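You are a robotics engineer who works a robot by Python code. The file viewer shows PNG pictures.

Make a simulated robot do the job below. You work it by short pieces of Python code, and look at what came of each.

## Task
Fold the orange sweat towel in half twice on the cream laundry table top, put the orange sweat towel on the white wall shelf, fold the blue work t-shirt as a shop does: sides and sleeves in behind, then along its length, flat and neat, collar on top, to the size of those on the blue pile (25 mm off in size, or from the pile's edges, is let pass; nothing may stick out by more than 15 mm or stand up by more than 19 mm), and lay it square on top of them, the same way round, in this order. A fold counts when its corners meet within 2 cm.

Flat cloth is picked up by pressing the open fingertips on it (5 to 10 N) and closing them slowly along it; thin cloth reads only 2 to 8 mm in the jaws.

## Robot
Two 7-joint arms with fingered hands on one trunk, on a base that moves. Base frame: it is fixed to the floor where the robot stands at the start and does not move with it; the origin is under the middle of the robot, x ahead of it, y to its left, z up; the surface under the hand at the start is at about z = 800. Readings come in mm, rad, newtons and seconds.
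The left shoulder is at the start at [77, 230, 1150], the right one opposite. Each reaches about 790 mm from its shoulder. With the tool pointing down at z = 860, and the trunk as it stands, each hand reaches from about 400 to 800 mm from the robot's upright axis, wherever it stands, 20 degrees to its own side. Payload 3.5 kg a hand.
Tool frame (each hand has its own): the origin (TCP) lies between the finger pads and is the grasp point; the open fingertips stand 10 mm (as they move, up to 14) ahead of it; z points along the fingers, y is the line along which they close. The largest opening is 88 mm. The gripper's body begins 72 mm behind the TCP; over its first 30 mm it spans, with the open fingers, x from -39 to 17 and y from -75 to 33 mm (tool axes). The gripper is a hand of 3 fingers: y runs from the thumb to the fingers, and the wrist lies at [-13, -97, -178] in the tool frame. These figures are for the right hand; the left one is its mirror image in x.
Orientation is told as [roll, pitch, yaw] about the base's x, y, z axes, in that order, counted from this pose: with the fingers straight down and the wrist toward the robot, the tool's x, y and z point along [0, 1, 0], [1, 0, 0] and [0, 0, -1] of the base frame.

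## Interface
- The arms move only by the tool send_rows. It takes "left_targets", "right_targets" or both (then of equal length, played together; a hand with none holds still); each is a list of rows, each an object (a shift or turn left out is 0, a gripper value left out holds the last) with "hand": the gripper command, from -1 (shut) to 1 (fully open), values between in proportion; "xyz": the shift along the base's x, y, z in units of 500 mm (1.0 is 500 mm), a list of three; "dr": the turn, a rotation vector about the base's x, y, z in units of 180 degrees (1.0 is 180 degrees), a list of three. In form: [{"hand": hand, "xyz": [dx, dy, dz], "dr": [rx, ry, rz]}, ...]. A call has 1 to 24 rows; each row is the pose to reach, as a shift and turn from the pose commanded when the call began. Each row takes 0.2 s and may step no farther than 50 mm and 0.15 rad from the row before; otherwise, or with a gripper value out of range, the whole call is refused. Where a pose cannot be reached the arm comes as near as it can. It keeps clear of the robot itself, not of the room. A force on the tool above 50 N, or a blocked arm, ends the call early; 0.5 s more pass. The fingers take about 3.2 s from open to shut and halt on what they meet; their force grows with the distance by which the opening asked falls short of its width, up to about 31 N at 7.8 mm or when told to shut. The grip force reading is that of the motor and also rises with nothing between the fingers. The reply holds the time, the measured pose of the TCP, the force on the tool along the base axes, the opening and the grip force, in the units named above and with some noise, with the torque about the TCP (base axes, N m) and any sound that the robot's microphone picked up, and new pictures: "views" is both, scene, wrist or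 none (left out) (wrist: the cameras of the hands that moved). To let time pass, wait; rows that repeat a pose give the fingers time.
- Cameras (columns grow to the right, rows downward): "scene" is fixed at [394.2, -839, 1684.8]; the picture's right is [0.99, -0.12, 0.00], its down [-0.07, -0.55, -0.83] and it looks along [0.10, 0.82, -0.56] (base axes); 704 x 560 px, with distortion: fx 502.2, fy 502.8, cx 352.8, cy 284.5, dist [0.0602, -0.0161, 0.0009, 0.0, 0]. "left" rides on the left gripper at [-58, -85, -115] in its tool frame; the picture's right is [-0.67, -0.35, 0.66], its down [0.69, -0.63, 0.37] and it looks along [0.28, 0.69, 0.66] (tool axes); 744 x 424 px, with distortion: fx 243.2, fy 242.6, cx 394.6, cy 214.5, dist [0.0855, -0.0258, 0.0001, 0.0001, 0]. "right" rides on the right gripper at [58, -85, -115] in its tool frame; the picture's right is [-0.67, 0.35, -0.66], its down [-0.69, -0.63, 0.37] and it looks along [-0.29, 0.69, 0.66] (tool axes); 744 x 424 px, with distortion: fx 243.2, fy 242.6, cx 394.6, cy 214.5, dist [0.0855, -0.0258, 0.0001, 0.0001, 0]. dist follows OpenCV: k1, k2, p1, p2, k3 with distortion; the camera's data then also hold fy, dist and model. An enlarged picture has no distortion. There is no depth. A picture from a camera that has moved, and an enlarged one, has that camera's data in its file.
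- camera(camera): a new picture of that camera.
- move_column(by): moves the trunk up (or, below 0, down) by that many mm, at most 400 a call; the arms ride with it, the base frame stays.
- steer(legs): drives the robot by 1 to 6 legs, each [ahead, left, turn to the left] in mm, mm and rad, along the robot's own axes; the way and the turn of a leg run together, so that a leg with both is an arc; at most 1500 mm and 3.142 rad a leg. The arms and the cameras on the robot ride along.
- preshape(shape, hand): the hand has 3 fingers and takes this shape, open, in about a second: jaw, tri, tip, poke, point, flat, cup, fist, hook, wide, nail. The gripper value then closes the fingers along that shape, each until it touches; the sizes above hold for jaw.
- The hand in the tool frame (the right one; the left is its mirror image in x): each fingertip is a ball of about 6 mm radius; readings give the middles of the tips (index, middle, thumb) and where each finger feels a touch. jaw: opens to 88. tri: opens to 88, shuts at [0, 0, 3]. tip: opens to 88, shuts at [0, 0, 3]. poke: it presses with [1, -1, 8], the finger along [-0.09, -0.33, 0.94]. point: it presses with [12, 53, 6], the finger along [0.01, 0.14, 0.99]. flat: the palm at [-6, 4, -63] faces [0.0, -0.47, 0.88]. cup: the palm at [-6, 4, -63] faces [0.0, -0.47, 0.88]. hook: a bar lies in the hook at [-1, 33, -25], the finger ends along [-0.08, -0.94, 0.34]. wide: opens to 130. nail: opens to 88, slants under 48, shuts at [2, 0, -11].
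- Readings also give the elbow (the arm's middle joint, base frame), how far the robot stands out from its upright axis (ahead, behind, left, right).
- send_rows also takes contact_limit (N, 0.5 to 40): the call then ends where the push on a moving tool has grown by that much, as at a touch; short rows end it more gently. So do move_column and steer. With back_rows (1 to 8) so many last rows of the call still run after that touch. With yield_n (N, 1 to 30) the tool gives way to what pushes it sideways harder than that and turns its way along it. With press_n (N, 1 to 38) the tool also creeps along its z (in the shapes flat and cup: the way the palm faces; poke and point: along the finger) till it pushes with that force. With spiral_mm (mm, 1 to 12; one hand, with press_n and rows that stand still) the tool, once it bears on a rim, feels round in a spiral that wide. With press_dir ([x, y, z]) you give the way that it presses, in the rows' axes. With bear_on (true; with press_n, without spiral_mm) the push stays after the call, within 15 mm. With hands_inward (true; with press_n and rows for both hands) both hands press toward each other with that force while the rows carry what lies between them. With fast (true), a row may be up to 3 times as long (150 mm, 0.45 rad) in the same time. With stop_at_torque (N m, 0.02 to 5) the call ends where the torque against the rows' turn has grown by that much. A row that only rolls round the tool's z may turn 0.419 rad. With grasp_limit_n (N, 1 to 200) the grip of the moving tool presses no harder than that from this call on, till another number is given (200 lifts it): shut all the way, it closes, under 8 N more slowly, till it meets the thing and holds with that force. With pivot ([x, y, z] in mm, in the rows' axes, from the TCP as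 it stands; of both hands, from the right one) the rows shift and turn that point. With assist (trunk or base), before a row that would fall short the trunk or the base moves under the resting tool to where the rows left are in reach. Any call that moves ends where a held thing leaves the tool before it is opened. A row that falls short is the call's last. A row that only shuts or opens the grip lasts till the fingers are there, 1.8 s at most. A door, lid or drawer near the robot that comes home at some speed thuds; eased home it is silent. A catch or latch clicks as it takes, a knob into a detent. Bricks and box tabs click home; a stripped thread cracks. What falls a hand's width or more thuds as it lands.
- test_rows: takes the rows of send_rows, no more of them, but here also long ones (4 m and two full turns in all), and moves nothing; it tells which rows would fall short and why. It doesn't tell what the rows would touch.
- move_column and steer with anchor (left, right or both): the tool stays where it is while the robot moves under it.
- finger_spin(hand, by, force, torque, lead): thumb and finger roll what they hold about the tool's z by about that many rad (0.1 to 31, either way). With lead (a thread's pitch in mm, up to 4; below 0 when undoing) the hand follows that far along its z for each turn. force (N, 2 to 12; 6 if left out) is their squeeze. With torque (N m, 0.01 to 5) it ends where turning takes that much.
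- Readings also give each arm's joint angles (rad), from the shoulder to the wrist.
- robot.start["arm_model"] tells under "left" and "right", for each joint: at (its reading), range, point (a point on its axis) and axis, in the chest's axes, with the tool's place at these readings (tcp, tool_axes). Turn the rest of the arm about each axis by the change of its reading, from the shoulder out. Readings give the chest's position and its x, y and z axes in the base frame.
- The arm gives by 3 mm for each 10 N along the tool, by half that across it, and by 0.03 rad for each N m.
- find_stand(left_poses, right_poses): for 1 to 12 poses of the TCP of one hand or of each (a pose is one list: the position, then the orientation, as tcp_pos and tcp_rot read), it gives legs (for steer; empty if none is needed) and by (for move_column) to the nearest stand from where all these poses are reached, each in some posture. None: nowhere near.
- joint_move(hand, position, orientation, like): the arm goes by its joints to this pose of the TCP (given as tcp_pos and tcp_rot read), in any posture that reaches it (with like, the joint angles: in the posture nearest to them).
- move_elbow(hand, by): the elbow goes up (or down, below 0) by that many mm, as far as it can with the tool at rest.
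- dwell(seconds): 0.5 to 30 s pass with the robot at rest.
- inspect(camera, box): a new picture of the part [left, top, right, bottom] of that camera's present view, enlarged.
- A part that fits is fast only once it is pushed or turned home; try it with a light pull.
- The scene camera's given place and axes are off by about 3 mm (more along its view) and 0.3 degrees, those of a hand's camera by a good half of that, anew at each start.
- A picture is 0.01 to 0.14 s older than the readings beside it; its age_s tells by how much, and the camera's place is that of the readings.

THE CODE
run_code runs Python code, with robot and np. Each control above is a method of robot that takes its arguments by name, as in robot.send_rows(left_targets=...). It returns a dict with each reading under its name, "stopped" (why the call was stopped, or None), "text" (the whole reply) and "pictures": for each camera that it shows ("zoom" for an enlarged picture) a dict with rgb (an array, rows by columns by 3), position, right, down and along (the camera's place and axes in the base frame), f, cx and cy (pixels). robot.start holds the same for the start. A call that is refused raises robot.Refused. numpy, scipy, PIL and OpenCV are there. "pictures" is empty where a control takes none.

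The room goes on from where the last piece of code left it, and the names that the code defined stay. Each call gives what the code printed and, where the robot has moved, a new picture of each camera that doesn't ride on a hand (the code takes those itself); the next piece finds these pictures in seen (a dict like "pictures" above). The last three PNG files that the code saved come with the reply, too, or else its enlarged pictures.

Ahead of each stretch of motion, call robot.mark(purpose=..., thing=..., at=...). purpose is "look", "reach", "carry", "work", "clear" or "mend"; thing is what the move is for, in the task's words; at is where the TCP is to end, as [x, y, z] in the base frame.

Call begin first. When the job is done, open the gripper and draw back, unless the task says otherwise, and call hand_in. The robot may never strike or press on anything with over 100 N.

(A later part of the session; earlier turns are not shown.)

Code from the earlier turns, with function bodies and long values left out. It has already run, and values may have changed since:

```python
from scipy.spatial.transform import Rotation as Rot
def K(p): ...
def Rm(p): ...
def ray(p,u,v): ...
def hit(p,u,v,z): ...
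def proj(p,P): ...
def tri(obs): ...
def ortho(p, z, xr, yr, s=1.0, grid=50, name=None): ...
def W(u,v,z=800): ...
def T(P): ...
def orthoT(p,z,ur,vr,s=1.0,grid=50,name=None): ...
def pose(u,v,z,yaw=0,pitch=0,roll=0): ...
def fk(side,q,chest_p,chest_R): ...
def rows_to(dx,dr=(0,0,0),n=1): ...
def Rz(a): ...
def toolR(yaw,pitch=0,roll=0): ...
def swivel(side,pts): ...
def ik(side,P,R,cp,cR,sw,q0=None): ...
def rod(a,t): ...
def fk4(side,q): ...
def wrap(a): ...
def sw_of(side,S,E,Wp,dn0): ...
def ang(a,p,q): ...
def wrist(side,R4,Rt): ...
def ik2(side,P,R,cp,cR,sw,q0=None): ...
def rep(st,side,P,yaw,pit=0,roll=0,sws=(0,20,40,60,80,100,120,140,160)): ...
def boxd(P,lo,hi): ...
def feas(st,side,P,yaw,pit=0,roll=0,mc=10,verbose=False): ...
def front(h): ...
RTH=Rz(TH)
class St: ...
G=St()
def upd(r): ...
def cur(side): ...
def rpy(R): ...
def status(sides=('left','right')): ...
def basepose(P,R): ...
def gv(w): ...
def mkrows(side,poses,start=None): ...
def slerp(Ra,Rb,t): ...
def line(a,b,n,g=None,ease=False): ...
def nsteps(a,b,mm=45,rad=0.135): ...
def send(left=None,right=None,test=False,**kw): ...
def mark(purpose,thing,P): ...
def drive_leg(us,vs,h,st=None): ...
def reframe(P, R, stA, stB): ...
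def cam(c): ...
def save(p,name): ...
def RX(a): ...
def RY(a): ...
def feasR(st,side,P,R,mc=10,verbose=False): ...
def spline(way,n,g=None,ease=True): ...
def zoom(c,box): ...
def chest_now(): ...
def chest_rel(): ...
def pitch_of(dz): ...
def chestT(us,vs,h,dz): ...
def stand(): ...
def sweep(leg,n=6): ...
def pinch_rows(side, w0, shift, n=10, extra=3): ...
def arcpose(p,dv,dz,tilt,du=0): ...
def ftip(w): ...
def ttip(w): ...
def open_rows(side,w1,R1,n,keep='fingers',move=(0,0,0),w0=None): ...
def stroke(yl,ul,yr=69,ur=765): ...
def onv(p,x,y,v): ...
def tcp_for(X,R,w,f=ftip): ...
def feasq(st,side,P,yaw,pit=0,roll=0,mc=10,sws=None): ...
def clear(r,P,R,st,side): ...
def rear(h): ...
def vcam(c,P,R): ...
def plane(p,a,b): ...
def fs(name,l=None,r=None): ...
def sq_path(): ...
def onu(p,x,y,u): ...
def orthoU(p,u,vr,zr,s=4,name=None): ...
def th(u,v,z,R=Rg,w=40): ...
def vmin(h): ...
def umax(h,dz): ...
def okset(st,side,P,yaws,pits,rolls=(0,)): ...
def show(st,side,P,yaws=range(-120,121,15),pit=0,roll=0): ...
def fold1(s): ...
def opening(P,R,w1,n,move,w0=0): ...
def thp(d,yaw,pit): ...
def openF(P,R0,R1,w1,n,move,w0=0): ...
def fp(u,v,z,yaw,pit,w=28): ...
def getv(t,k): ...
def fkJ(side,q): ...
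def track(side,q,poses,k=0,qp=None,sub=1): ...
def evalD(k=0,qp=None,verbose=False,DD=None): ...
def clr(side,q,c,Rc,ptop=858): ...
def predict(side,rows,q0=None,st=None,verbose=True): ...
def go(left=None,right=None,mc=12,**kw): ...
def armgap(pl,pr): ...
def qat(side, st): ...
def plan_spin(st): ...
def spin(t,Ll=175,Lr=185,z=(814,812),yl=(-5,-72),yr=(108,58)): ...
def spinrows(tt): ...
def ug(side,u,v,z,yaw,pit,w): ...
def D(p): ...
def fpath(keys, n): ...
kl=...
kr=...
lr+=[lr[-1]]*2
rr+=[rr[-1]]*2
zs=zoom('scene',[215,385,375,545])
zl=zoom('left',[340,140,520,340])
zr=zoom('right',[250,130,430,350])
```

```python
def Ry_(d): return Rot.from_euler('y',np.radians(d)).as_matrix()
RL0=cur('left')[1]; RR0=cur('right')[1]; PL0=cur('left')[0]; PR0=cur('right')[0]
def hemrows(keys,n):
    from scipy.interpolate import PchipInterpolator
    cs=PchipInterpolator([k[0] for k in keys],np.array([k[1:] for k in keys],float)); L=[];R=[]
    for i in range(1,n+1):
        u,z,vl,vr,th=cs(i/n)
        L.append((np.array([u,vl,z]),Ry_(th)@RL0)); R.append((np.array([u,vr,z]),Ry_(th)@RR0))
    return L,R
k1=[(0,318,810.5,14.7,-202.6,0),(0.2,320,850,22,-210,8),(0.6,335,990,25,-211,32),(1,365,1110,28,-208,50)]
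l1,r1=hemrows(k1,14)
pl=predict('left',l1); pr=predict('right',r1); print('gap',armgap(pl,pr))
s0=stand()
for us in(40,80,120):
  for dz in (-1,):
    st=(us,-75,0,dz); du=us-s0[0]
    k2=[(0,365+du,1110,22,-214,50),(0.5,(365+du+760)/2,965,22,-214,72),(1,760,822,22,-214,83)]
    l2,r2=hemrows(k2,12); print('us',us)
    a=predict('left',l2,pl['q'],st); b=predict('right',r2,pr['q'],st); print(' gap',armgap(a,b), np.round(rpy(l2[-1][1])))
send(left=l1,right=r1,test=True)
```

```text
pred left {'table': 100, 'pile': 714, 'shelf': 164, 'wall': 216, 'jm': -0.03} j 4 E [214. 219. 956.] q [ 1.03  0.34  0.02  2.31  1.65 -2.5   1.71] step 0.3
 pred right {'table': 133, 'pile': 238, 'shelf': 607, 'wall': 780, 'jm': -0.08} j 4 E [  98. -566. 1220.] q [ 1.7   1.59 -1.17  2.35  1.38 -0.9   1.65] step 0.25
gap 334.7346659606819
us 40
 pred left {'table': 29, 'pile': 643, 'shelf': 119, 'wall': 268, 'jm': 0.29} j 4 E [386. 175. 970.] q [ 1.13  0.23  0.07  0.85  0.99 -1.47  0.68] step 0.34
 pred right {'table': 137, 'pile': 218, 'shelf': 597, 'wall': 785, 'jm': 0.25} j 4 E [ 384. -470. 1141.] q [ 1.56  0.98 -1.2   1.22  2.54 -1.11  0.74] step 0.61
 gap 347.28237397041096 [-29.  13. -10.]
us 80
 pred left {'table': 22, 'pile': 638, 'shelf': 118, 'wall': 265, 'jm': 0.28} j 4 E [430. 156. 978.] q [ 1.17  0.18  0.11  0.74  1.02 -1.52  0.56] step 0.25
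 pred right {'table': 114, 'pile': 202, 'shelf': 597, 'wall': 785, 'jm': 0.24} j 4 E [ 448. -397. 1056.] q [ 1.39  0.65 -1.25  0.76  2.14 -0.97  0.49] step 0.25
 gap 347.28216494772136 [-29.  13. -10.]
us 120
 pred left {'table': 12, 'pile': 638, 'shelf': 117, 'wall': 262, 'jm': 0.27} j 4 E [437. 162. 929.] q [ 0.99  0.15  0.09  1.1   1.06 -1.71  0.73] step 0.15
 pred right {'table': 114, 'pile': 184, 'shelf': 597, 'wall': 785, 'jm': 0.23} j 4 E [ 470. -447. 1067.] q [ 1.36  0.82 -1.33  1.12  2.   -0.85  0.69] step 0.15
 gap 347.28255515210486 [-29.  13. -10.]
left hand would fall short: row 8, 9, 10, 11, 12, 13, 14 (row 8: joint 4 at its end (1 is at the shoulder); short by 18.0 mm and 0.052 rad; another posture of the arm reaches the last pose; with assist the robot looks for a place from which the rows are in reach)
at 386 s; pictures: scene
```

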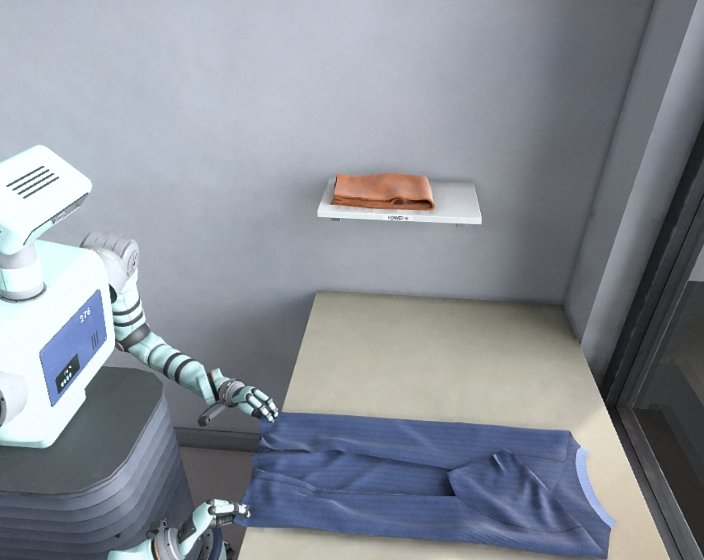

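```python
for ua,um,thm,tha in[(410,365,40,55),(430,375,40,55),(430,380,30,50),(450,385,35,50)]:
    k1=[(0,318,810.5,14.7,-202.6,0),(0.2,325,855,22,-210,10),(0.58,um,990,25,-211,thm),(1,ua,1125,27,-209,tha)]
    l1,r1=hemrows(k1,14); print(ua,um,thm,tha)
    pl=predict('left',l1); pr=predict('right',r1); send(left=l1,right=r1,test=True)
```

```text
410 365 40 55
 pred left {'table': 101, 'pile': 714, 'shelf': 133, 'wall': 217, 'jm': 0.08} j 4 E [233. 223. 989.] q [ 1.13  0.39  0.01  2.07  1.63 -2.39  1.62] step 0.35
 pred right {'table': 131, 'pile': 238, 'shelf': 599, 'wall': 779, 'jm': 0.03} j 4 E [ 123. -547. 1235.] q [ 1.85  1.49 -1.32  2.11  1.61 -0.88  1.43] step 0.3
every row is in reach
430 375 40 55
 pred left {'table': 101, 'pile': 714, 'shelf': 128, 'wall': 217, 'jm': 0.11} j 4 E [235. 217. 991.] q [ 1.15  0.37  0.02  1.99  1.56 -2.33  1.52] step 0.34
 pred right {'table': 131, 'pile': 238, 'shelf': 596, 'wall': 779, 'jm': 0.05} j 4 E [ 133. -540. 1237.] q [ 1.88  1.45 -1.37  2.03  1.63 -0.85  1.37] step 0.3
every row is in reach
430 380 30 50
 pred left {'table': 101, 'pile': 714, 'shelf': 135, 'wall': 217, 'jm': 0.12} j 4 E [229. 217. 979.] q [ 1.11  0.36  0.02  2.05  1.45 -2.24  1.41] step 0.25
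 pred right {'table': 131, 'pile': 238, 'shelf': 597, 'wall': 779, 'jm': 0.07} j 4 E [ 128. -544. 1234.] q [ 1.86  1.47 -1.37  2.09  1.45 -0.79  1.45] step 0.24
every row is in reach
450 385 35 50
 pred left {'table': 100, 'pile': 714, 'shelf': 130, 'wall': 217, 'jm': 0.13} j 4 E [232. 213. 983.] q [ 1.13  0.35  0.03  1.97  1.39 -2.16  1.32] step 0.3
 pred right {'table': 131, 'pile': 238, 'shelf': 595, 'wall': 779, 'jm': 0.08} j 4 E [ 138. -537. 1235.] q [ 1.88  1.43 -1.4   2.01  1.47 -0.76  1.39] step 0.26
every row is in reach
at 386 s; pictures: scene
```

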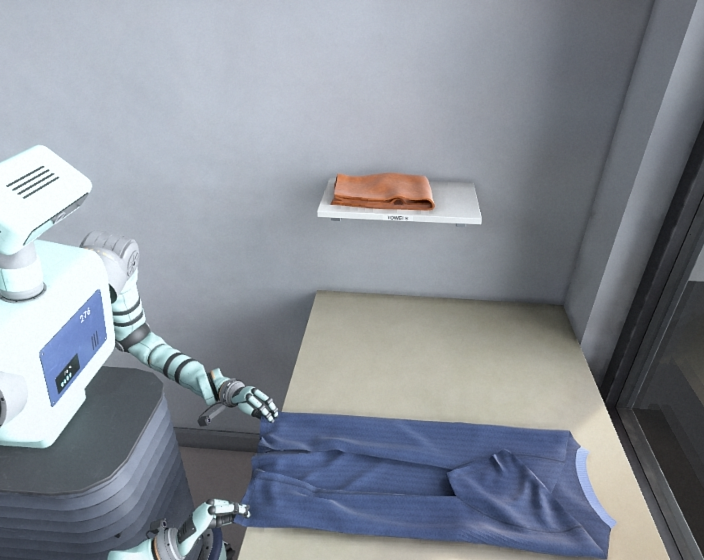

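```python
k1=[(0,318,810.5,14.7,-202.6,0),(0.2,325,855,22,-210,10),(0.58,380,990,25,-211,30),(1,430,1125,27,-209,50)]
l1,r1=hemrows(k1,16)
mark('work','blue work t-shirt',l1[-1][0])
go(left=l1,right=r1)
ps=cam('scene'); pl_=cam('left'); pr_=cam('right')
zs=zoom('scene',[230,290,600,560]); save(zs,'zs.png'); save(pl_,'l.png'); save(pr_,'r.png')
```

```text
pred left {'table': 101, 'pile': 714, 'shelf': 134, 'wall': 217, 'jm': 0.12} j 4 E [229. 218. 979.] q [ 1.11  0.36  0.02  2.05  1.45 -2.23  1.42] step 0.22
 pred right {'table': 131, 'pile': 238, 'shelf': 597, 'wall': 779, 'jm': 0.07} j 4 E [ 128. -544. 1234.] q [ 1.86  1.47 -1.37  2.09  1.45 -0.79  1.45] step 0.21
every row is in reach
t 390.2 stopped None stand [-111.8  -68.3    0.5   -1. ]
  left [ 430.6   27.1 1124.6] rpy [-22.9 -20.1 -10.7] F [-0.7  0.2  0. ] w 4.8 gf 11.4 el [229. 227. 980.] q [ 1.1   0.39  0.    2.06  1.45 -2.2   1.42]
  right [ 429.5 -209.4 1124.4] rpy [ 22.8 -20.2  10.6] F [ 0.8 -1.7 -1. ] w 0.0 gf 12.2 el [ 126. -546. 1235.] q [ 1.86  1.49 -1.37  2.11  1.43 -0.78  1.47]
at 391 s; pictures: scene, zs.png, l.png, r.png
```

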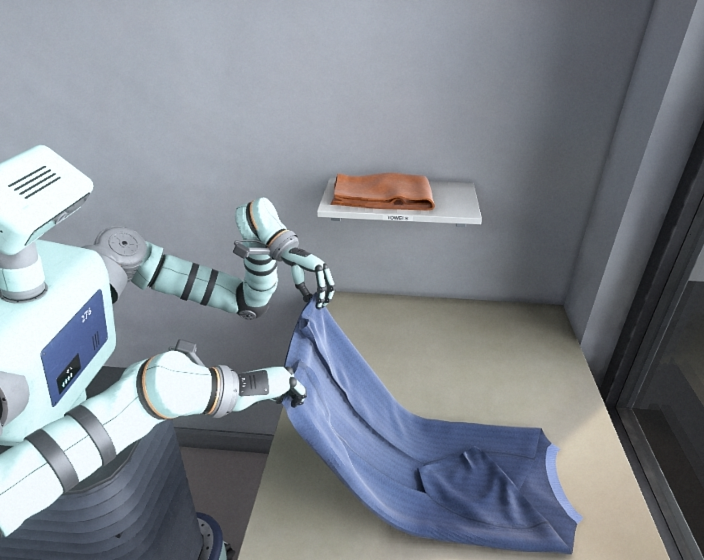

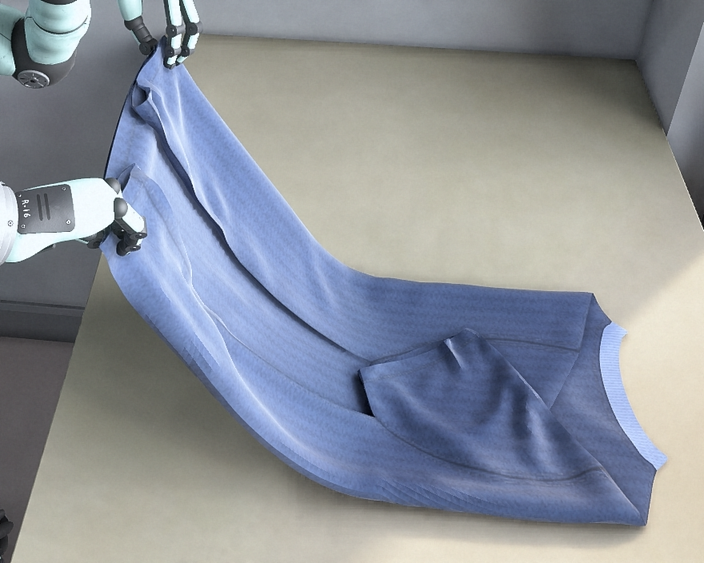

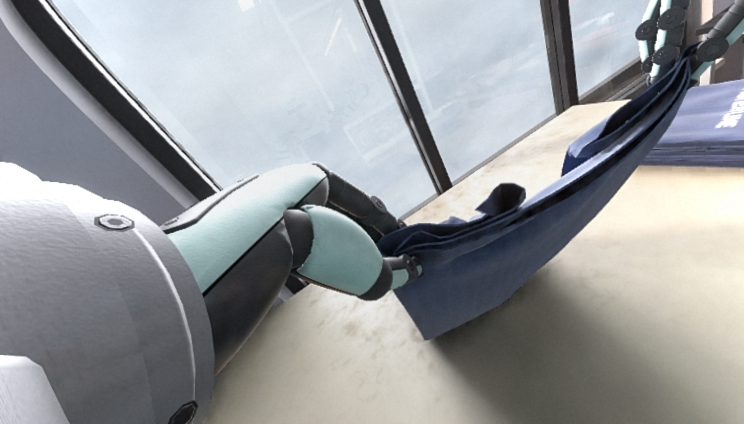

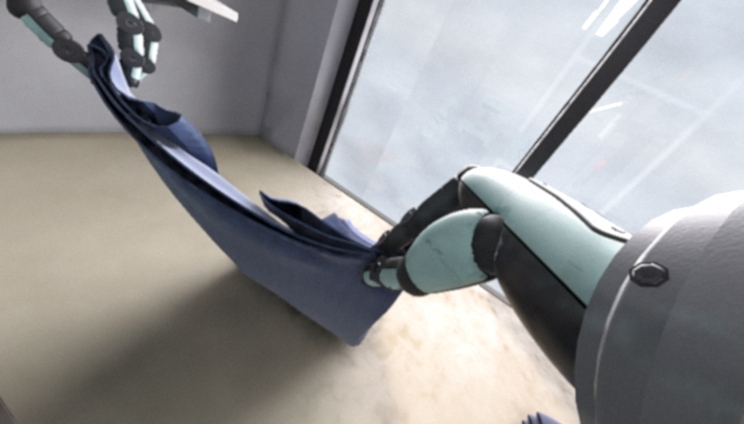

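```python
for nm,xy,z in[('Lsh',(594,293),808),('Rsh',(647,526),808),('colL',(627,331),804),('colR',(667,461),804),('Lside',(420,280),810),('Rside',(420,505),806),('sleeve tip',(360,369),818),('sleeve2',(374,417),812)]:
    print(nm,np.round(T(hit(zs,*xy,z)),0))
z1=zoom('scene',[270,260,360,350]); save(z1,'z1.png')
z2=zoom('scene',[255,350,345,440]); save(z2,'z2.png')
for s,z in(('left',z1),('right',z2)):
    P,R=cur(s); print(s,np.round(proj(z,[RTH@(P+R@np.array(x)) for x in([0,0,3],[0,0,-22],[25,0,3],[-25,0,3])])))
zl=zoom('left',[340,170,480,330]); save(zl,'zl.png')
```

```text
Lsh [906.  57. 808.]
Rsh [ 899. -215.  808.]
colL [933.   9. 804.]
colR [ 936. -145.  804.]
Lside [708.  54. 810.]
Rside [ 694. -216.  806.]
sleeve tip [638. -81. 818.]
sleeve2 [ 652. -132.  812.]
left [[380. 291.]
 [363. 210.]
 [416. 275.]
 [341. 309.]]
right [[314. 307.]
 [273. 274.]
 [299. 211.]
 [329. 406.]]
at 391 s; pictures: z1.png, z2.png, zl.png
```

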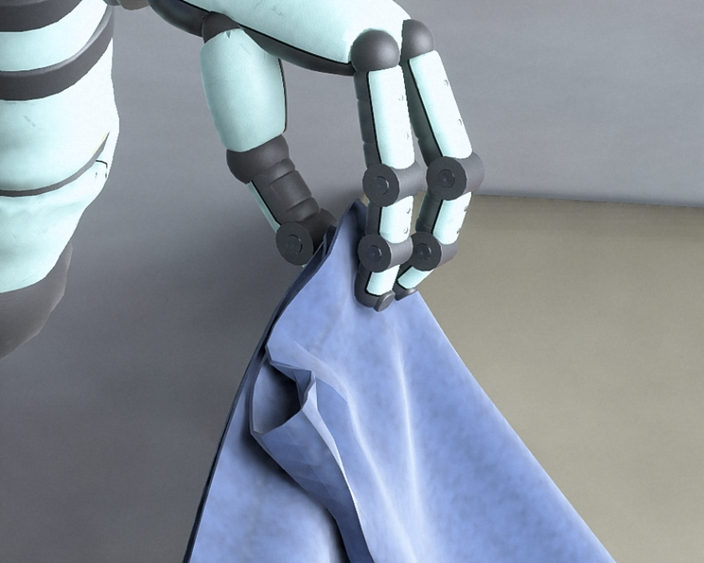

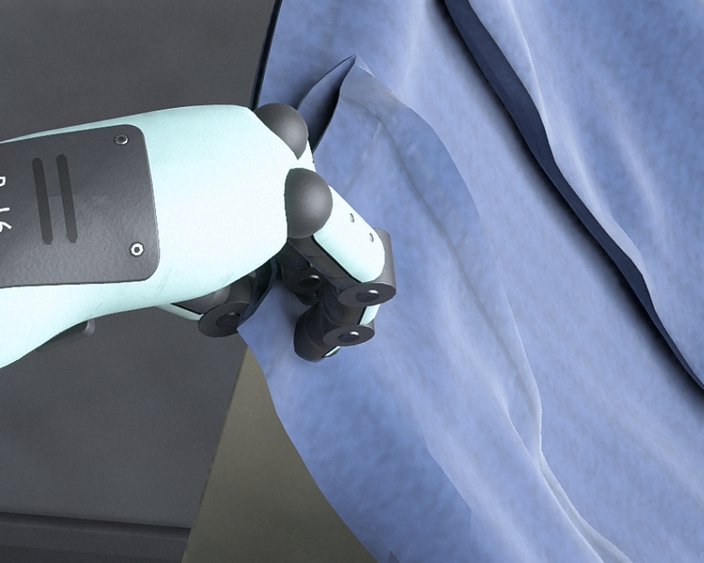

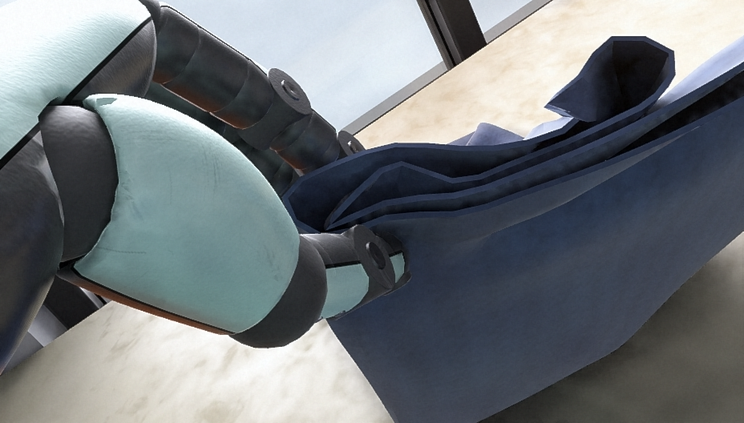

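```python
def elbq(side,q,by,st=None):
    c,Rc=chest_now() if st is None else chestT(*st); q=np.array(q,float); P0,R0,J,pts=fkJ(side,q); z0=(c+Rc@pts[3])[2]
    for it in range(200):
        _,_,J,pts=fkJ(side,q); z=(c+Rc@pts[3])[2]
        if abs(z-z0-by)<2: break
        n=np.linalg.svd(J)[2][-1]; dz=((c+Rc@fkJ(side,q+n*1e-3)[3][3])[2]-z)/1e-3
        if abs(dz)<5: break
        q=track(side,q+n*np.clip((z0+by-z)/dz,-0.03,0.03),[(P0,R0)])[0]
    return q
def ride(side,q,stA,stB):
    cA,RA=chestT(*stA); P0,R0,_,_=fkJ(side,q); P,R=reframe(cA+RA@P0,RA@R0,stA,stB); c,Rc=chestT(*stB)
    P1,R1=Rc.T@(P-c),Rc.T@R
    return track(side,q,[(P0+(P1-P0)*i/6,slerp(R0,R1,i/6)) for i in range(1,7)])[-1],P,R
s0=stand()
for back,us,dz,eb in[(0,135,-45,130),(70,135,-45,130),(70,100,-1,130),(70,135,-1,130)]:
    print('--',back,us,dz,eb)
    qL=np.array(G.last['left_joint angles']); qR=np.array(G.last['right_joint angles'])
    if back:
        l,r=hemrows([(0,430,1125,27,-209,50),(1,430-back+25,1150,33,-203,58)],4)
        qL=predict('left',l,qL,s0)['q']; qR=predict('right',r,qR,s0)['q']
    qL=elbq('left',qL,eb,s0); st=(us,-75,0,dz)
    qL,PL,_=ride('left',qL,s0,st); qR,PR,_=ride('right',qR,s0,st); print(np.round(PL),np.round(PR),np.round(qL,2))
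    ue=878-back
    l2,r2=hemrows([(0,PL[0],PL[2],PL[1],PR[1],58 if back else 50),(0.5,(PL[0]+ue)/2,(PL[2]+830)/2,38,-196,72),(1,ue,832,38,-196,88)],12)
    a=predict('left',l2,qL,st); b=predict('right',r2,qR,st)
```

```text
-- 0 135 -45 130
[ 676.   21. 1081.] [ 674. -216. 1081.] [ 1.36  1.11 -0.52  2.15  1.49 -1.47  1.59]
 pred left {'table': 112, 'pile': 634, 'shelf': 4, 'wall': 107, 'jm': -0.16} j 4 E [ 543.  110. 1065.] q [ 1.73  0.26 -0.62 -0.13  1.8  -1.35  0.26] step 0.61
 pred right {'table': 114, 'pile': 204, 'shelf': 520, 'wall': 719, 'jm': -0.22} j 4 E [ 538. -250. 1035.] q [ 1.69  0.23 -1.22 -0.19  2.49 -1.45  0.25] step 0.67
-- 70 135 -45 130
 pred left {'table': 121, 'pile': 783, 'shelf': 103, 'wall': 199, 'jm': 0.42} j 4 E [ 240.  271. 1030.] q [ 1.22  0.58 -0.07  2.09  1.84 -2.37  1.82] step 0.11
 pred right {'table': 375, 'pile': 380, 'shelf': 596, 'wall': 776, 'jm': 0.37} j 4 E [ 114. -545. 1250.] q [ 1.99  1.53 -1.36  2.14  1.78 -0.96  1.44] step 0.11
[ 633.   22. 1106.] [ 631. -214. 1106.] [ 1.55  1.24 -0.61  2.17  1.78 -1.51  1.71]
 pred left {'table': 96, 'pile': 660, 'shelf': -38, 'wall': 93, 'jm': 0.37} j 4 E [516. 259. 989.] q [ 1.35  0.67 -0.79  1.02  1.82 -1.38  0.91] step 0.19
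 pred right {'table': 127, 'pile': 184, 'shelf': 580, 'wall': 783, 'jm': 0.35} j 4 E [ 524. -423. 1056.] q [ 1.6   0.81 -1.41  1.02  2.22 -1.03  0.75] step 0.19
-- 70 100 -1 130
 pred left {'table': 121, 'pile': 783, 'shelf': 103, 'wall': 199, 'jm': 0.42} j 4 E [ 240.  271. 1030.] q [ 1.22  0.58 -0.07  2.09  1.84 -2.37  1.82] step 0.11
 pred right {'table': 375, 'pile': 380, 'shelf': 596, 'wall': 776, 'jm': 0.37} j 4 E [ 114. -545. 1250.] q [ 1.99  1.53 -1.36  2.14  1.78 -0.96  1.44] step 0.11
[ 598.   22. 1150.] [ 596. -214. 1150.] [ 1.47  1.19 -0.65  2.11  1.74 -1.47  1.64]
 pred left {'table': 147, 'pile': 663, 'shelf': -65, 'wall': 99, 'jm': 0.45} j 4 E [ 466.  274. 1109.] q [ 1.52  0.79 -1.25  1.02  2.19 -1.2   0.83] step 0.47
 pred right {'table': 152, 'pile': 232, 'shelf': 579, 'wall': 783, 'jm': -9.79} j 7 E [ 154. -600. 1220.] q [ 5.3   1.94 -8.28 -2.84 -3.27  2.   12.79] step 12.28
-- 70 135 -1 130
 pred left {'table': 121, 'pile': 783, 'shelf': 103, 'wall': 199, 'jm': 0.42} j 4 E [ 240.  271. 1030.] q [ 1.22  0.58 -0.07  2.09  1.84 -2.37  1.82] step 0.11
 pred right {'table': 375, 'pile': 380, 'shelf': 596, 'wall': 776, 'jm': 0.37} j 4 E [ 114. -545. 1250.] q [ 1.99  1.53 -1.36  2.14  1.78 -0.96  1.44] step 0.11
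[ 633.   22. 1150.] [ 631. -214. 1150.] [ 1.47  1.19 -0.65  2.11  1.74 -1.47  1.64]
 pred left {'table': 127, 'pile': 660, 'shelf': -65, 'wall': 97, 'jm': 0.44} j 4 E [ 502.  218. 1030.] q [ 1.3   0.51 -0.79  0.7   1.8  -1.28  0.67] step 0.29
 pred right {'table': 127, 'pile': 218, 'shelf': 579, 'wall': 783, 'jm': 0.42} j 4 E [ 511. -380. 1070.] q [ 1.46  0.61 -1.36  0.7   2.28 -1.05  0.54] step 0.29
at 391 s; pictures: none, as the robot has not moved
```

```python
k2=[(0,430,1125,27,-209,50),(0.5,322,1160,33,-203,56),(1,392,1092,36,-200,54)]
l2,r2=hemrows(k2,12)
a=predict('left',l2); b=predict('right',r2); send(left=l2,right=r2,test=True)
for us,vs,dz in[(40,-75,-1),(60,-75,-1),(60,-110,-1)]:
    st=(us,vs,0,dz); print(st)
    qL,PL,_=ride('left',a['q'],s0,st); qR,PR,_=ride('right',b['q'],s0,st); print(np.round(PL),np.round(PR),np.round(qL,2))
    ue=732
    l3,r3=hemrows([(0,PL[0],PL[2],PL[1],PR[1],54),(0.5,(PL[0]+ue)/2,(PL[2]+830)/2,38,-196,72),(1,ue,832,38,-196,88)],12)
    predict('left',l3,qL,st); predict('right',r3,qR,st)
```

```text
pred left {'table': 105, 'pile': 779, 'shelf': 101, 'wall': 161, 'jm': 0.19} j 4 E [212. 232. 954.] q [ 1.    0.38  0.02  2.2   1.6  -2.37  1.59] step 0.23
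 pred right {'table': 349, 'pile': 374, 'shelf': 593, 'wall': 778, 'jm': 0.14} j 4 E [ 121. -551. 1232.] q [ 1.84  1.51 -1.4   2.25  1.38 -0.83  1.62] step 0.11
every row is in reach
(40, -75, 0, -1)
[ 542.   30. 1092.] [ 541. -206. 1092.] [ 1.    0.38  0.02  2.2   1.6  -2.37  1.59]
 pred left {'table': 30, 'pile': 657, 'shelf': 110, 'wall': 252, 'jm': 0.25} j 4 E [ 419.  154. 1050.] q [ 1.4   0.25  0.08  0.29  1.09 -1.41  0.41] step 0.5
 pred right {'table': 127, 'pile': 233, 'shelf': 580, 'wall': 784, 'jm': 0.25} j 4 E [ 423. -320. 1064.] q [ 1.5   0.41 -1.3   0.29  2.39 -1.19  0.36] step 0.52
(60, -75, 0, -1)
[ 562.   30. 1092.] [ 561. -206. 1092.] [ 1.    0.38  0.02  2.2   1.6  -2.37  1.59]
 pred left {'table': 26, 'pile': 657, 'shelf': 109, 'wall': 251, 'jm': 0.38} j 4 E [417. 167. 990.] q [ 1.2   0.23  0.08  0.7   1.12 -1.63  0.63] step 0.26
 pred right {'table': 127, 'pile': 226, 'shelf': 580, 'wall': 784, 'jm': 0.34} j 4 E [ 436. -381. 1071.] q [ 1.47  0.61 -1.38  0.72  2.29 -1.04  0.54] step 0.27
(60, -110, 0, -1)
[ 562.   -5. 1092.] [ 561. -241. 1092.] [ 1.    0.38  0.02  2.2   1.6  -2.37  1.59]
 pred left {'table': 25, 'pile': 656, 'shelf': 133, 'wall': 280, 'jm': 0.37} j 4 E [416. 147. 989.] q [ 1.19  0.27  0.14  0.7   1.14 -1.67  0.59] step 0.26
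 pred right {'table': 127, 'pile': 215, 'shelf': 580, 'wall': 789, 'jm': 0.34} j 4 E [ 440. -395. 1069.] q [ 1.48  0.55 -1.37  0.69  2.23 -1.03  0.6 ] step 0.27
at 391 s; pictures: scene
```

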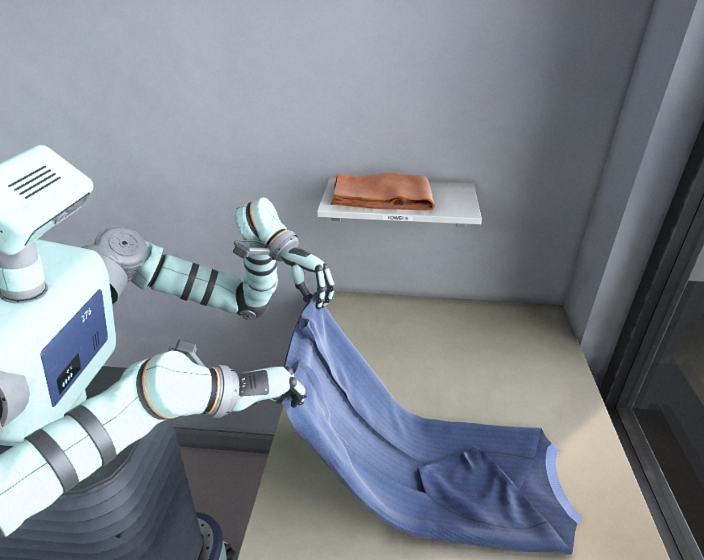

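```python
k2=[(0,430,1125,27,-209,50),(0.5,320,1162,33,-203,56),(1,392,1075,36,-200,54)]
l2,r2=hemrows(k2,13)
mark('work','blue work t-shirt',l2[-1][0])
go(left=l2,right=r2)
zs=zoom('scene',[230,290,600,560]); save(zs,'zs.png')
ps=cam('scene'); orthoT(ps,806,(300,900),(-300,150),1.3,name='o.png')
```

```text
pred left {'table': 101, 'pile': 771, 'shelf': 100, 'wall': 160, 'jm': 0.19} j 4 E [201. 225. 937.] q [ 0.95  0.34  0.03  2.22  1.54 -2.35  1.53] step 0.22
 pred right {'table': 332, 'pile': 366, 'shelf': 593, 'wall': 778, 'jm': 0.14} j 4 E [ 123. -552. 1226.] q [ 1.81  1.51 -1.41  2.27  1.3  -0.81  1.66] step 0.12
every row is in reach
t 395.1 stopped None stand [-111.8  -68.3    0.5   -1. ]
  left [ 392.5   35.4 1075.3] rpy [-23.2 -15.8 -10.4] F [-0.2  0.1  1.1] w 4.8 gf 12.6 el [201. 237. 942.] q [ 0.96  0.38  0.    2.22  1.53 -2.3   1.53]
  right [ 392.8 -200.  1074.6] rpy [ 23.7 -15.6  10.4] F [-0.8 -2.4 -1.6] w 0.0 gf 12.0 el [ 122. -551. 1226.] q [ 1.81  1.51 -1.42  2.26  1.31 -0.8   1.65]
at 396 s; pictures: scene, zs.png, o.png
```

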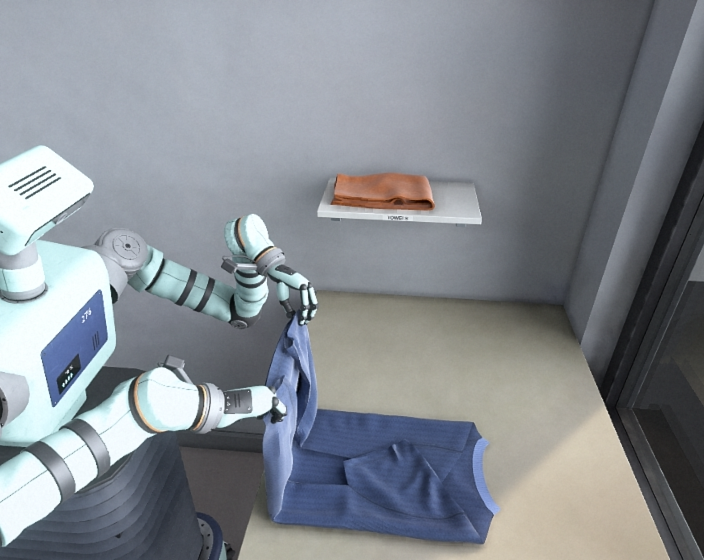

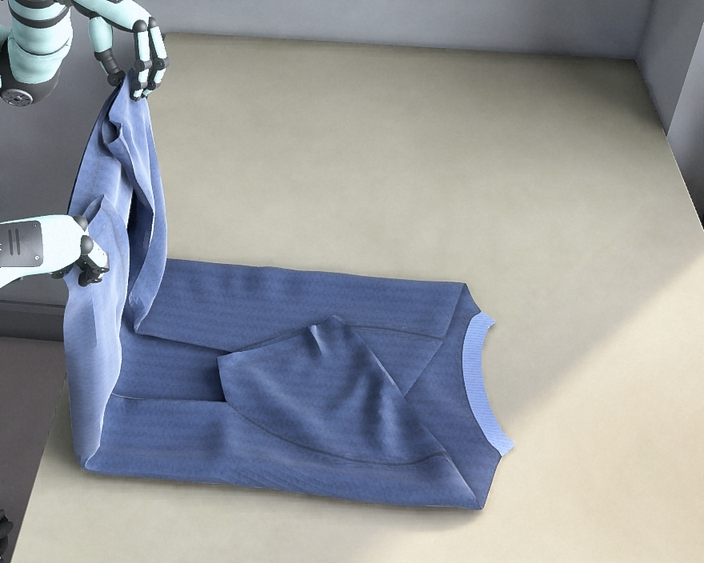

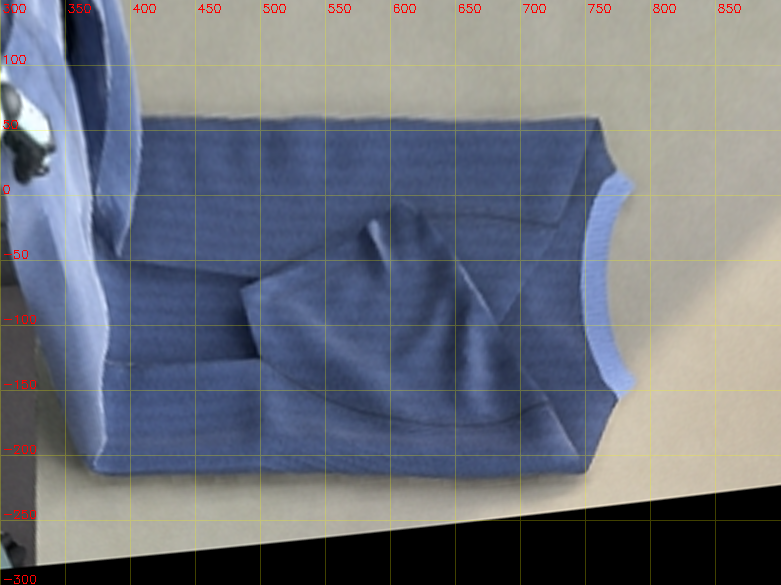

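```python
leg=drive_leg(80,-66,0); print(leg)
mark('work','blue work t-shirt',(584,35,1075))
r=upd(robot.steer(legs=[leg])); print(r['stopped']); status(('left','right'))
zs=zoom('scene',[230,290,600,560]); save(zs,'zs.png')
pl_=cam('left'); pr_=cam('right'); save(pl_,'l.png'); save(pr_,'r.png')
```

```text
[191.81018962064607, 1.447496344193502, -0.008892802759262852]
None
t 397.8 stopped None stand [ 78.  -69.2  -0.5  -2. ]
  left [ 584.5   31.4 1075.6] rpy [-23.2 -15.8 -11. ] F [-1.1  0.   0.6] w 4.8 gf 12.0 el [395. 235. 942.] q [ 0.96  0.38  0.    2.22  1.54 -2.3   1.53]
  right [ 582.6 -204.1 1074.8] rpy [ 23.7 -15.6   9.8] F [ 0.9 -3.   0.7] w 0.0 gf 12.0 el [ 308. -553. 1226.] q [ 1.81  1.51 -1.42  2.26  1.31 -0.8   1.65]
at 398 s; pictures: scene, zs.png, l.png, r.png
```

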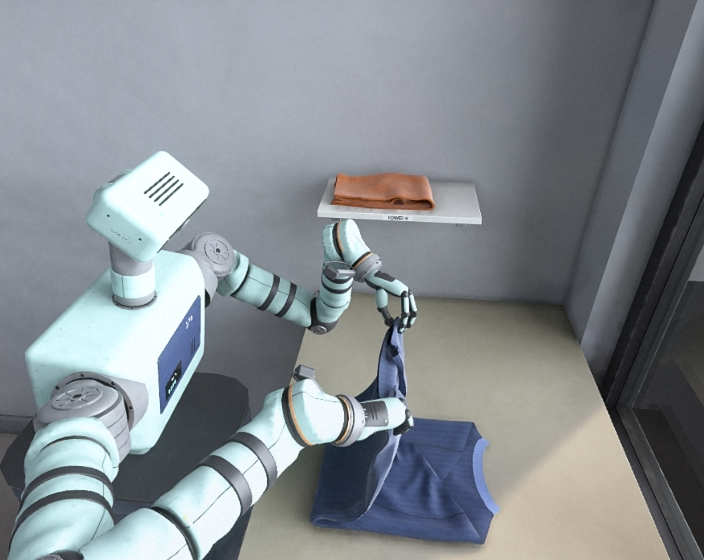

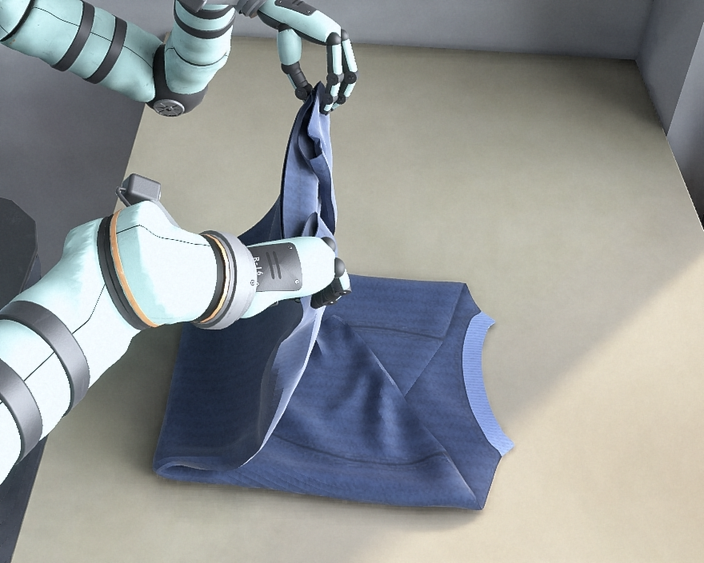

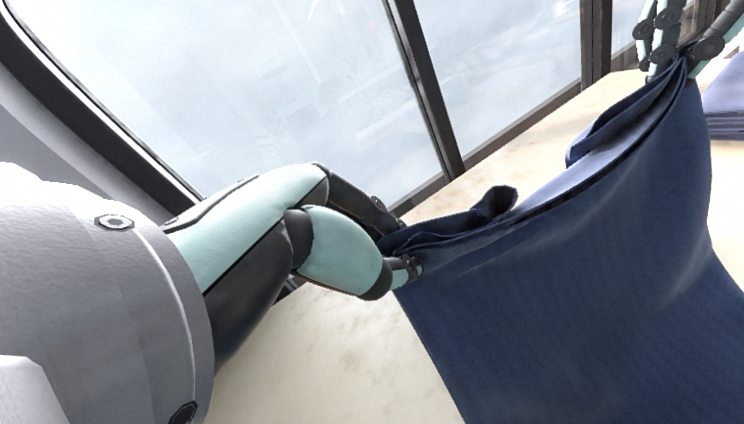

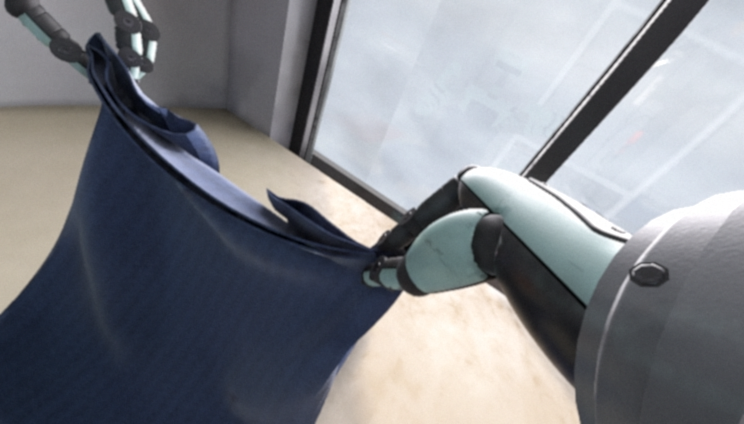

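```python
print('fold R',np.round(T(hit(zs,155,468,812))),'sh',np.round(T(hit(zs,466,283,808))),np.round(T(hit(zs,483,510,806))))
z1=zoom('scene',[355,270,445,360]); z2=zoom('scene',[355,375,445,465])
from PIL import Image,ImageDraw
def overlay(p,pts,name,col=(255,0,0)):
    im=Image.fromarray(np.array(p['rgb']).astype('uint8')); d=ImageDraw.Draw(im)
    for x,y in proj(p,[RTH@np.array(X,float) for X in pts]): d.ellipse([x-4,y-4,x+4,y+4],outline=col,width=2)
    im.save(name)
def tips(side):
    P,R=cur(side); w=G.last[side+'_grip_width']; m=-1 if side=='left' else 1
    return [P+R@np.array([5*m,w/2+6,3]),P+R@np.array([-9*m,w/2+6,3]),P+R@np.array([0,-w/2-7,3])]
overlay(z1,tips('left'),'z1.png'); overlay(z2,tips('right'),'z2.png')
print([k for k in G.last if 'tip' in k or 'finger' in k])
```

```text
fold R [ 442. -209.  812.] sh [761.  56. 808.] [ 752. -214.  806.]
['left_fingertips', 'right_fingertips']
at 402 s; pictures: z1.png, z2.png
```

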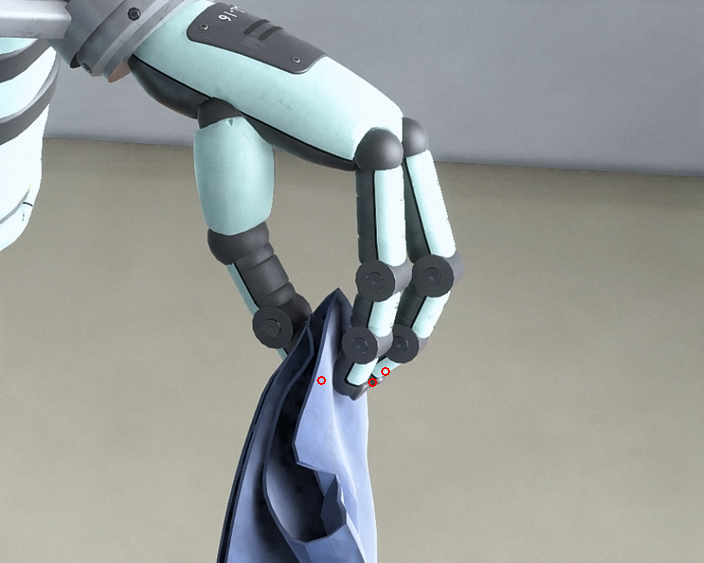

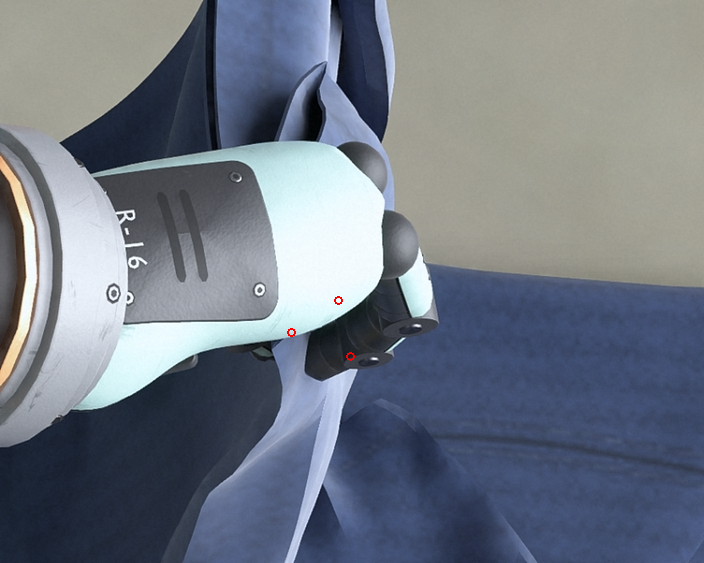

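```python
z3=zoom('scene',[290,400,450,560]); save(z3,'z3.png')
z4=zoom('scene',[300,300,440,440]); save(z4,'z4.png')
for xy in[(158,468),(180,462),(215,467),(245,466),(265,445),(290,395),(310,345),(320,305)]:
    print(xy,[np.round(onv(zs,*xy,v))[[0,2]] for v in(-215,-228,-240)])
```

```text
(158, 468) [array([446., 823.]), array([449., 845.]), array([452., 865.])]
(180, 462) [array([468., 837.]), array([470., 858.]), array([473., 878.])]
(215, 467) [array([501., 834.]), array([503., 856.]), array([504., 876.])]
(245, 466) [array([529., 841.]), array([530., 862.]), array([531., 882.])]
(265, 445) [array([547., 877.]), array([548., 897.]), array([548., 916.])]
(290, 395) [array([567., 954.]), array([567., 972.]), array([568., 989.])]
(310, 345) [array([ 582., 1023.]), array([ 581., 1039.]), array([ 581., 1055.])]
(320, 305) [array([ 587., 1073.]), array([ 587., 1088.]), array([ 587., 1102.])]
at 403 s; pictures: z3.png, z4.png
```

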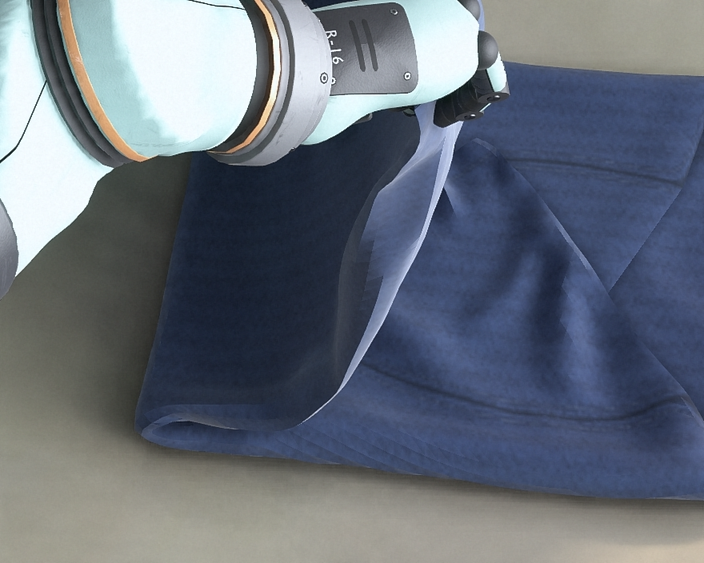

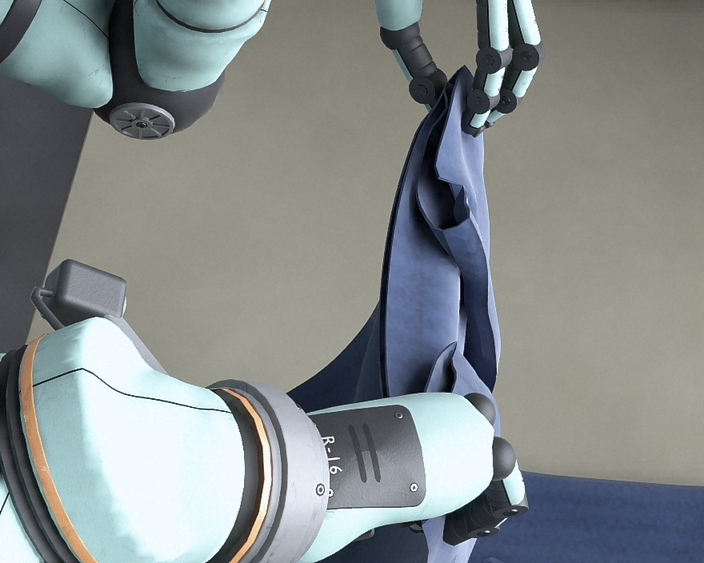

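```python
for u1,th in[(466,82),(466,72),(476,76)]:
    k3=[(0,584,1075,31.4,-204,54),(0.45,505,1150,37,-198,th-10),(0.7,u1,1138,40,-196,th-2),(1,u1+2,1085,40,-196,th)]
    l3,r3=hemrows(k3,13); print(u1,th)
    a=predict('left',l3); b=predict('right',r3); send(left=l3,right=r3,test=True)
    k4=[(0,u1+2,1085,40,-196,th),(0.25,530,1032,40,-195,78),(0.55,620,950,41,-194,80),(1,738,836,41,-193,88)]
    l4,r4=hemrows(k4,14); predict('left',l4,a['q'],stand()); predict('right',r4,b['q'],stand())
```

```text
466 82
 pred left {'table': 80, 'pile': 757, 'shelf': -45, 'wall': 124, 'jm': 0.19} j 4 E [ 397.  344. 1049.] q [ 1.12  0.88 -0.18  2.32  2.32 -2.3   2.27] step 0.23
 pred right {'table': 290, 'pile': 318, 'shelf': 580, 'wall': 778, 'jm': 0.16} j 4 E [ 283. -556. 1255.] q [ 2.04  1.58 -1.45  2.35  2.13 -1.08  1.57] step 0.22
every row is in reach
 pred left {'table': 15, 'pile': 661, 'shelf': 16, 'wall': 135, 'jm': 0.22} j 4 E [425. 174. 967.] q [ 1.13  0.22  0.1   0.87  1.14 -1.73  0.73] step 0.22
 pred right {'table': 131, 'pile': 223, 'shelf': 578, 'wall': 778, 'jm': 0.19} j 4 E [ 448. -396. 1078.] q [ 1.47  0.68 -1.41  0.85  2.26 -1.    0.61] step 0.23
466 72
 pred left {'table': 73, 'pile': 755, 'shelf': -35, 'wall': 125, 'jm': 0.08} j 4 E [ 395.  341. 1035.] q [ 1.08  0.85 -0.13  2.43  2.19 -2.32  2.24] step 0.18
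 pred right {'table': 289, 'pile': 316, 'shelf': 580, 'wall': 778, 'jm': 0.05} j 4 E [ 270. -563. 1250.] q [ 2.02  1.63 -1.42  2.47  1.88 -1.01  1.67] step 0.13
every row is in reach
 pred left {'table': 16, 'pile': 661, 'shelf': 24, 'wall': 138, 'jm': 0.15} j 4 E [426. 175. 967.] q [ 1.13  0.22  0.09  0.87  1.15 -1.73  0.73] step 0.22
 pred right {'table': 131, 'pile': 222, 'shelf': 578, 'wall': 778, 'jm': 0.12} j 4 E [ 448. -396. 1077.] q [ 1.47  0.68 -1.4   0.85  2.25 -1.    0.61] step 0.23
476 76
 pred left {'table': 76, 'pile': 756, 'shelf': -35, 'wall': 128, 'jm': 0.16} j 4 E [ 398.  338. 1037.] q [ 1.1   0.84 -0.15  2.36  2.22 -2.32  2.22] step 0.21
 pred right {'table': 289, 'pile': 317, 'shelf': 580, 'wall': 778, 'jm': 0.13} j 4 E [ 281. -558. 1252.] q [ 2.02  1.6  -1.43  2.39  1.98 -1.03  1.6 ] step 0.17
every row is in reach
 pred left {'table': 15, 'pile': 661, 'shelf': 23, 'wall': 140, 'jm': 0.2} j 4 E [426. 174. 967.] q [ 1.13  0.22  0.09  0.87  1.14 -1.73  0.73] step 0.22
 pred right {'table': 131, 'pile': 222, 'shelf': 578, 'wall': 778, 'jm': 0.17} j 4 E [ 448. -396. 1077.] q [ 1.47  0.68 -1.4   0.85  2.25 -1.    0.61] step 0.23
at 403 s; pictures: scene
```

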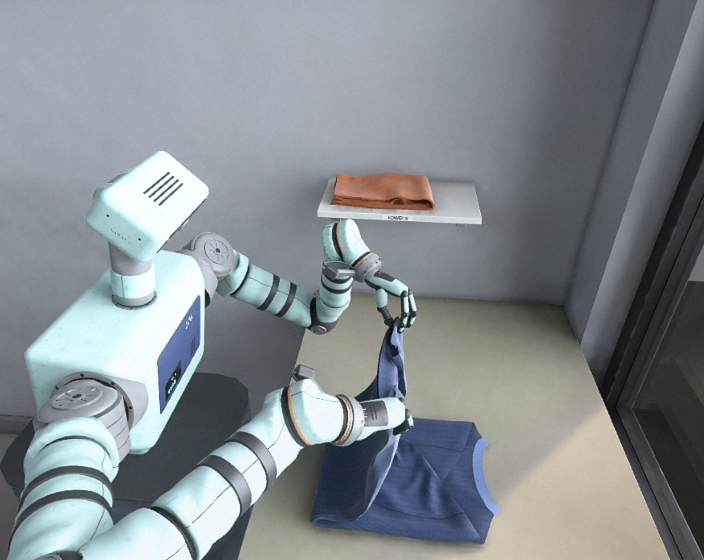

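```python
def Rx_(d): return Rot.from_euler('x',np.radians(d)).as_matrix()
def hemrows2(keys,n):
    from scipy.interpolate import PchipInterpolator
    cs=PchipInterpolator([k[0] for k in keys],np.array([k[1:] for k in keys],float)); L=[];R=[]
    for i in range(1,n+1):
        u,z,vl,vr,th,al,ar=cs(i/n)
        L.append((np.array([u,vl,z]),Ry_(th)@RL0@Ry_(al))); R.append((np.array([u,vr,z]),Ry_(th)@RR0@Ry_(ar)))
    return L,R
print(np.round(rpy(Ry_(70)@RL0@Ry_(20))),np.round(rpy(Ry_(70)@RL0@Ry_(-20))))
for u1,th,al,zt in[(472,76,15,1145),(472,76,25,1145),(472,76,35,1145),(472,76,-15,1145),(480,66,25,1145)]:
    k3=[(0,584,1075,31.4,-204,54,0,0),(0.45,510,zt,37,-198,th-10,al*0.8,0),(0.7,u1,zt-12,39,-196,th-2,al,0),(1,u1+2,1085,39,-196,th,al,0)]
    l3,r3=hemrows2(k3,13); print(u1,th,al)
    a=predict('left',l3); print([np.round(c['E']).astype(int).tolist() for c in a['cs'][5::2]])
```

```text
[ -6.  -0. -10.] [-46.  -0. -10.]
472 76 15
 pred left {'table': 82, 'pile': 753, 'shelf': -68, 'wall': 132, 'jm': 0.17} j 4 E [ 414.  337. 1104.] q [ 1.34  0.94 -0.4   2.34  2.31 -2.4   2.3 ] step 0.22
[[425, 322, 1121], [417, 334, 1147], [415, 336, 1144], [415, 337, 1121]]
472 76 25
 pred left {'table': 87, 'pile': 734, 'shelf': -66, 'wall': 143, 'jm': 0.19} j 4 E [ 422.  327. 1145.] q [ 1.51  0.97 -0.59  2.32  2.38 -2.46  2.34] step 0.24
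[[426, 318, 1153], [419, 324, 1184], [418, 325, 1182], [421, 326, 1161]]
472 76 35
 pred left {'table': 92, 'pile': 710, 'shelf': -50, 'wall': 159, 'jm': 0.21} j 4 E [ 427.  311. 1184.] q [ 1.67  0.97 -0.78  2.3   2.44 -2.53  2.39] step 0.26
[[426, 311, 1184], [418, 309, 1219], [419, 309, 1217], [424, 310, 1198]]
472 76 -15
 pred left {'table': 67, 'pile': 757, 'shelf': 0, 'wall': 136, 'jm': 0.12} j 4 E [375. 324. 974.] q [ 0.9   0.7   0.05  2.39  2.14 -2.23  2.16] step 0.16
[[410, 310, 1023], [400, 329, 1026], [393, 333, 1018], [383, 329, 992]]
480 66 25
 pred left {'table': 82, 'pile': 729, 'shelf': -66, 'wall': 143, 'jm': 0.09} j 4 E [ 422.  327. 1137.] q [ 1.48  0.96 -0.58  2.42  2.23 -2.5   2.37] step 0.21
[[427, 319, 1140], [420, 325, 1176], [419, 326, 1174], [421, 327, 1152]]
at 403 s; pictures: none, as the robot has not moved
```

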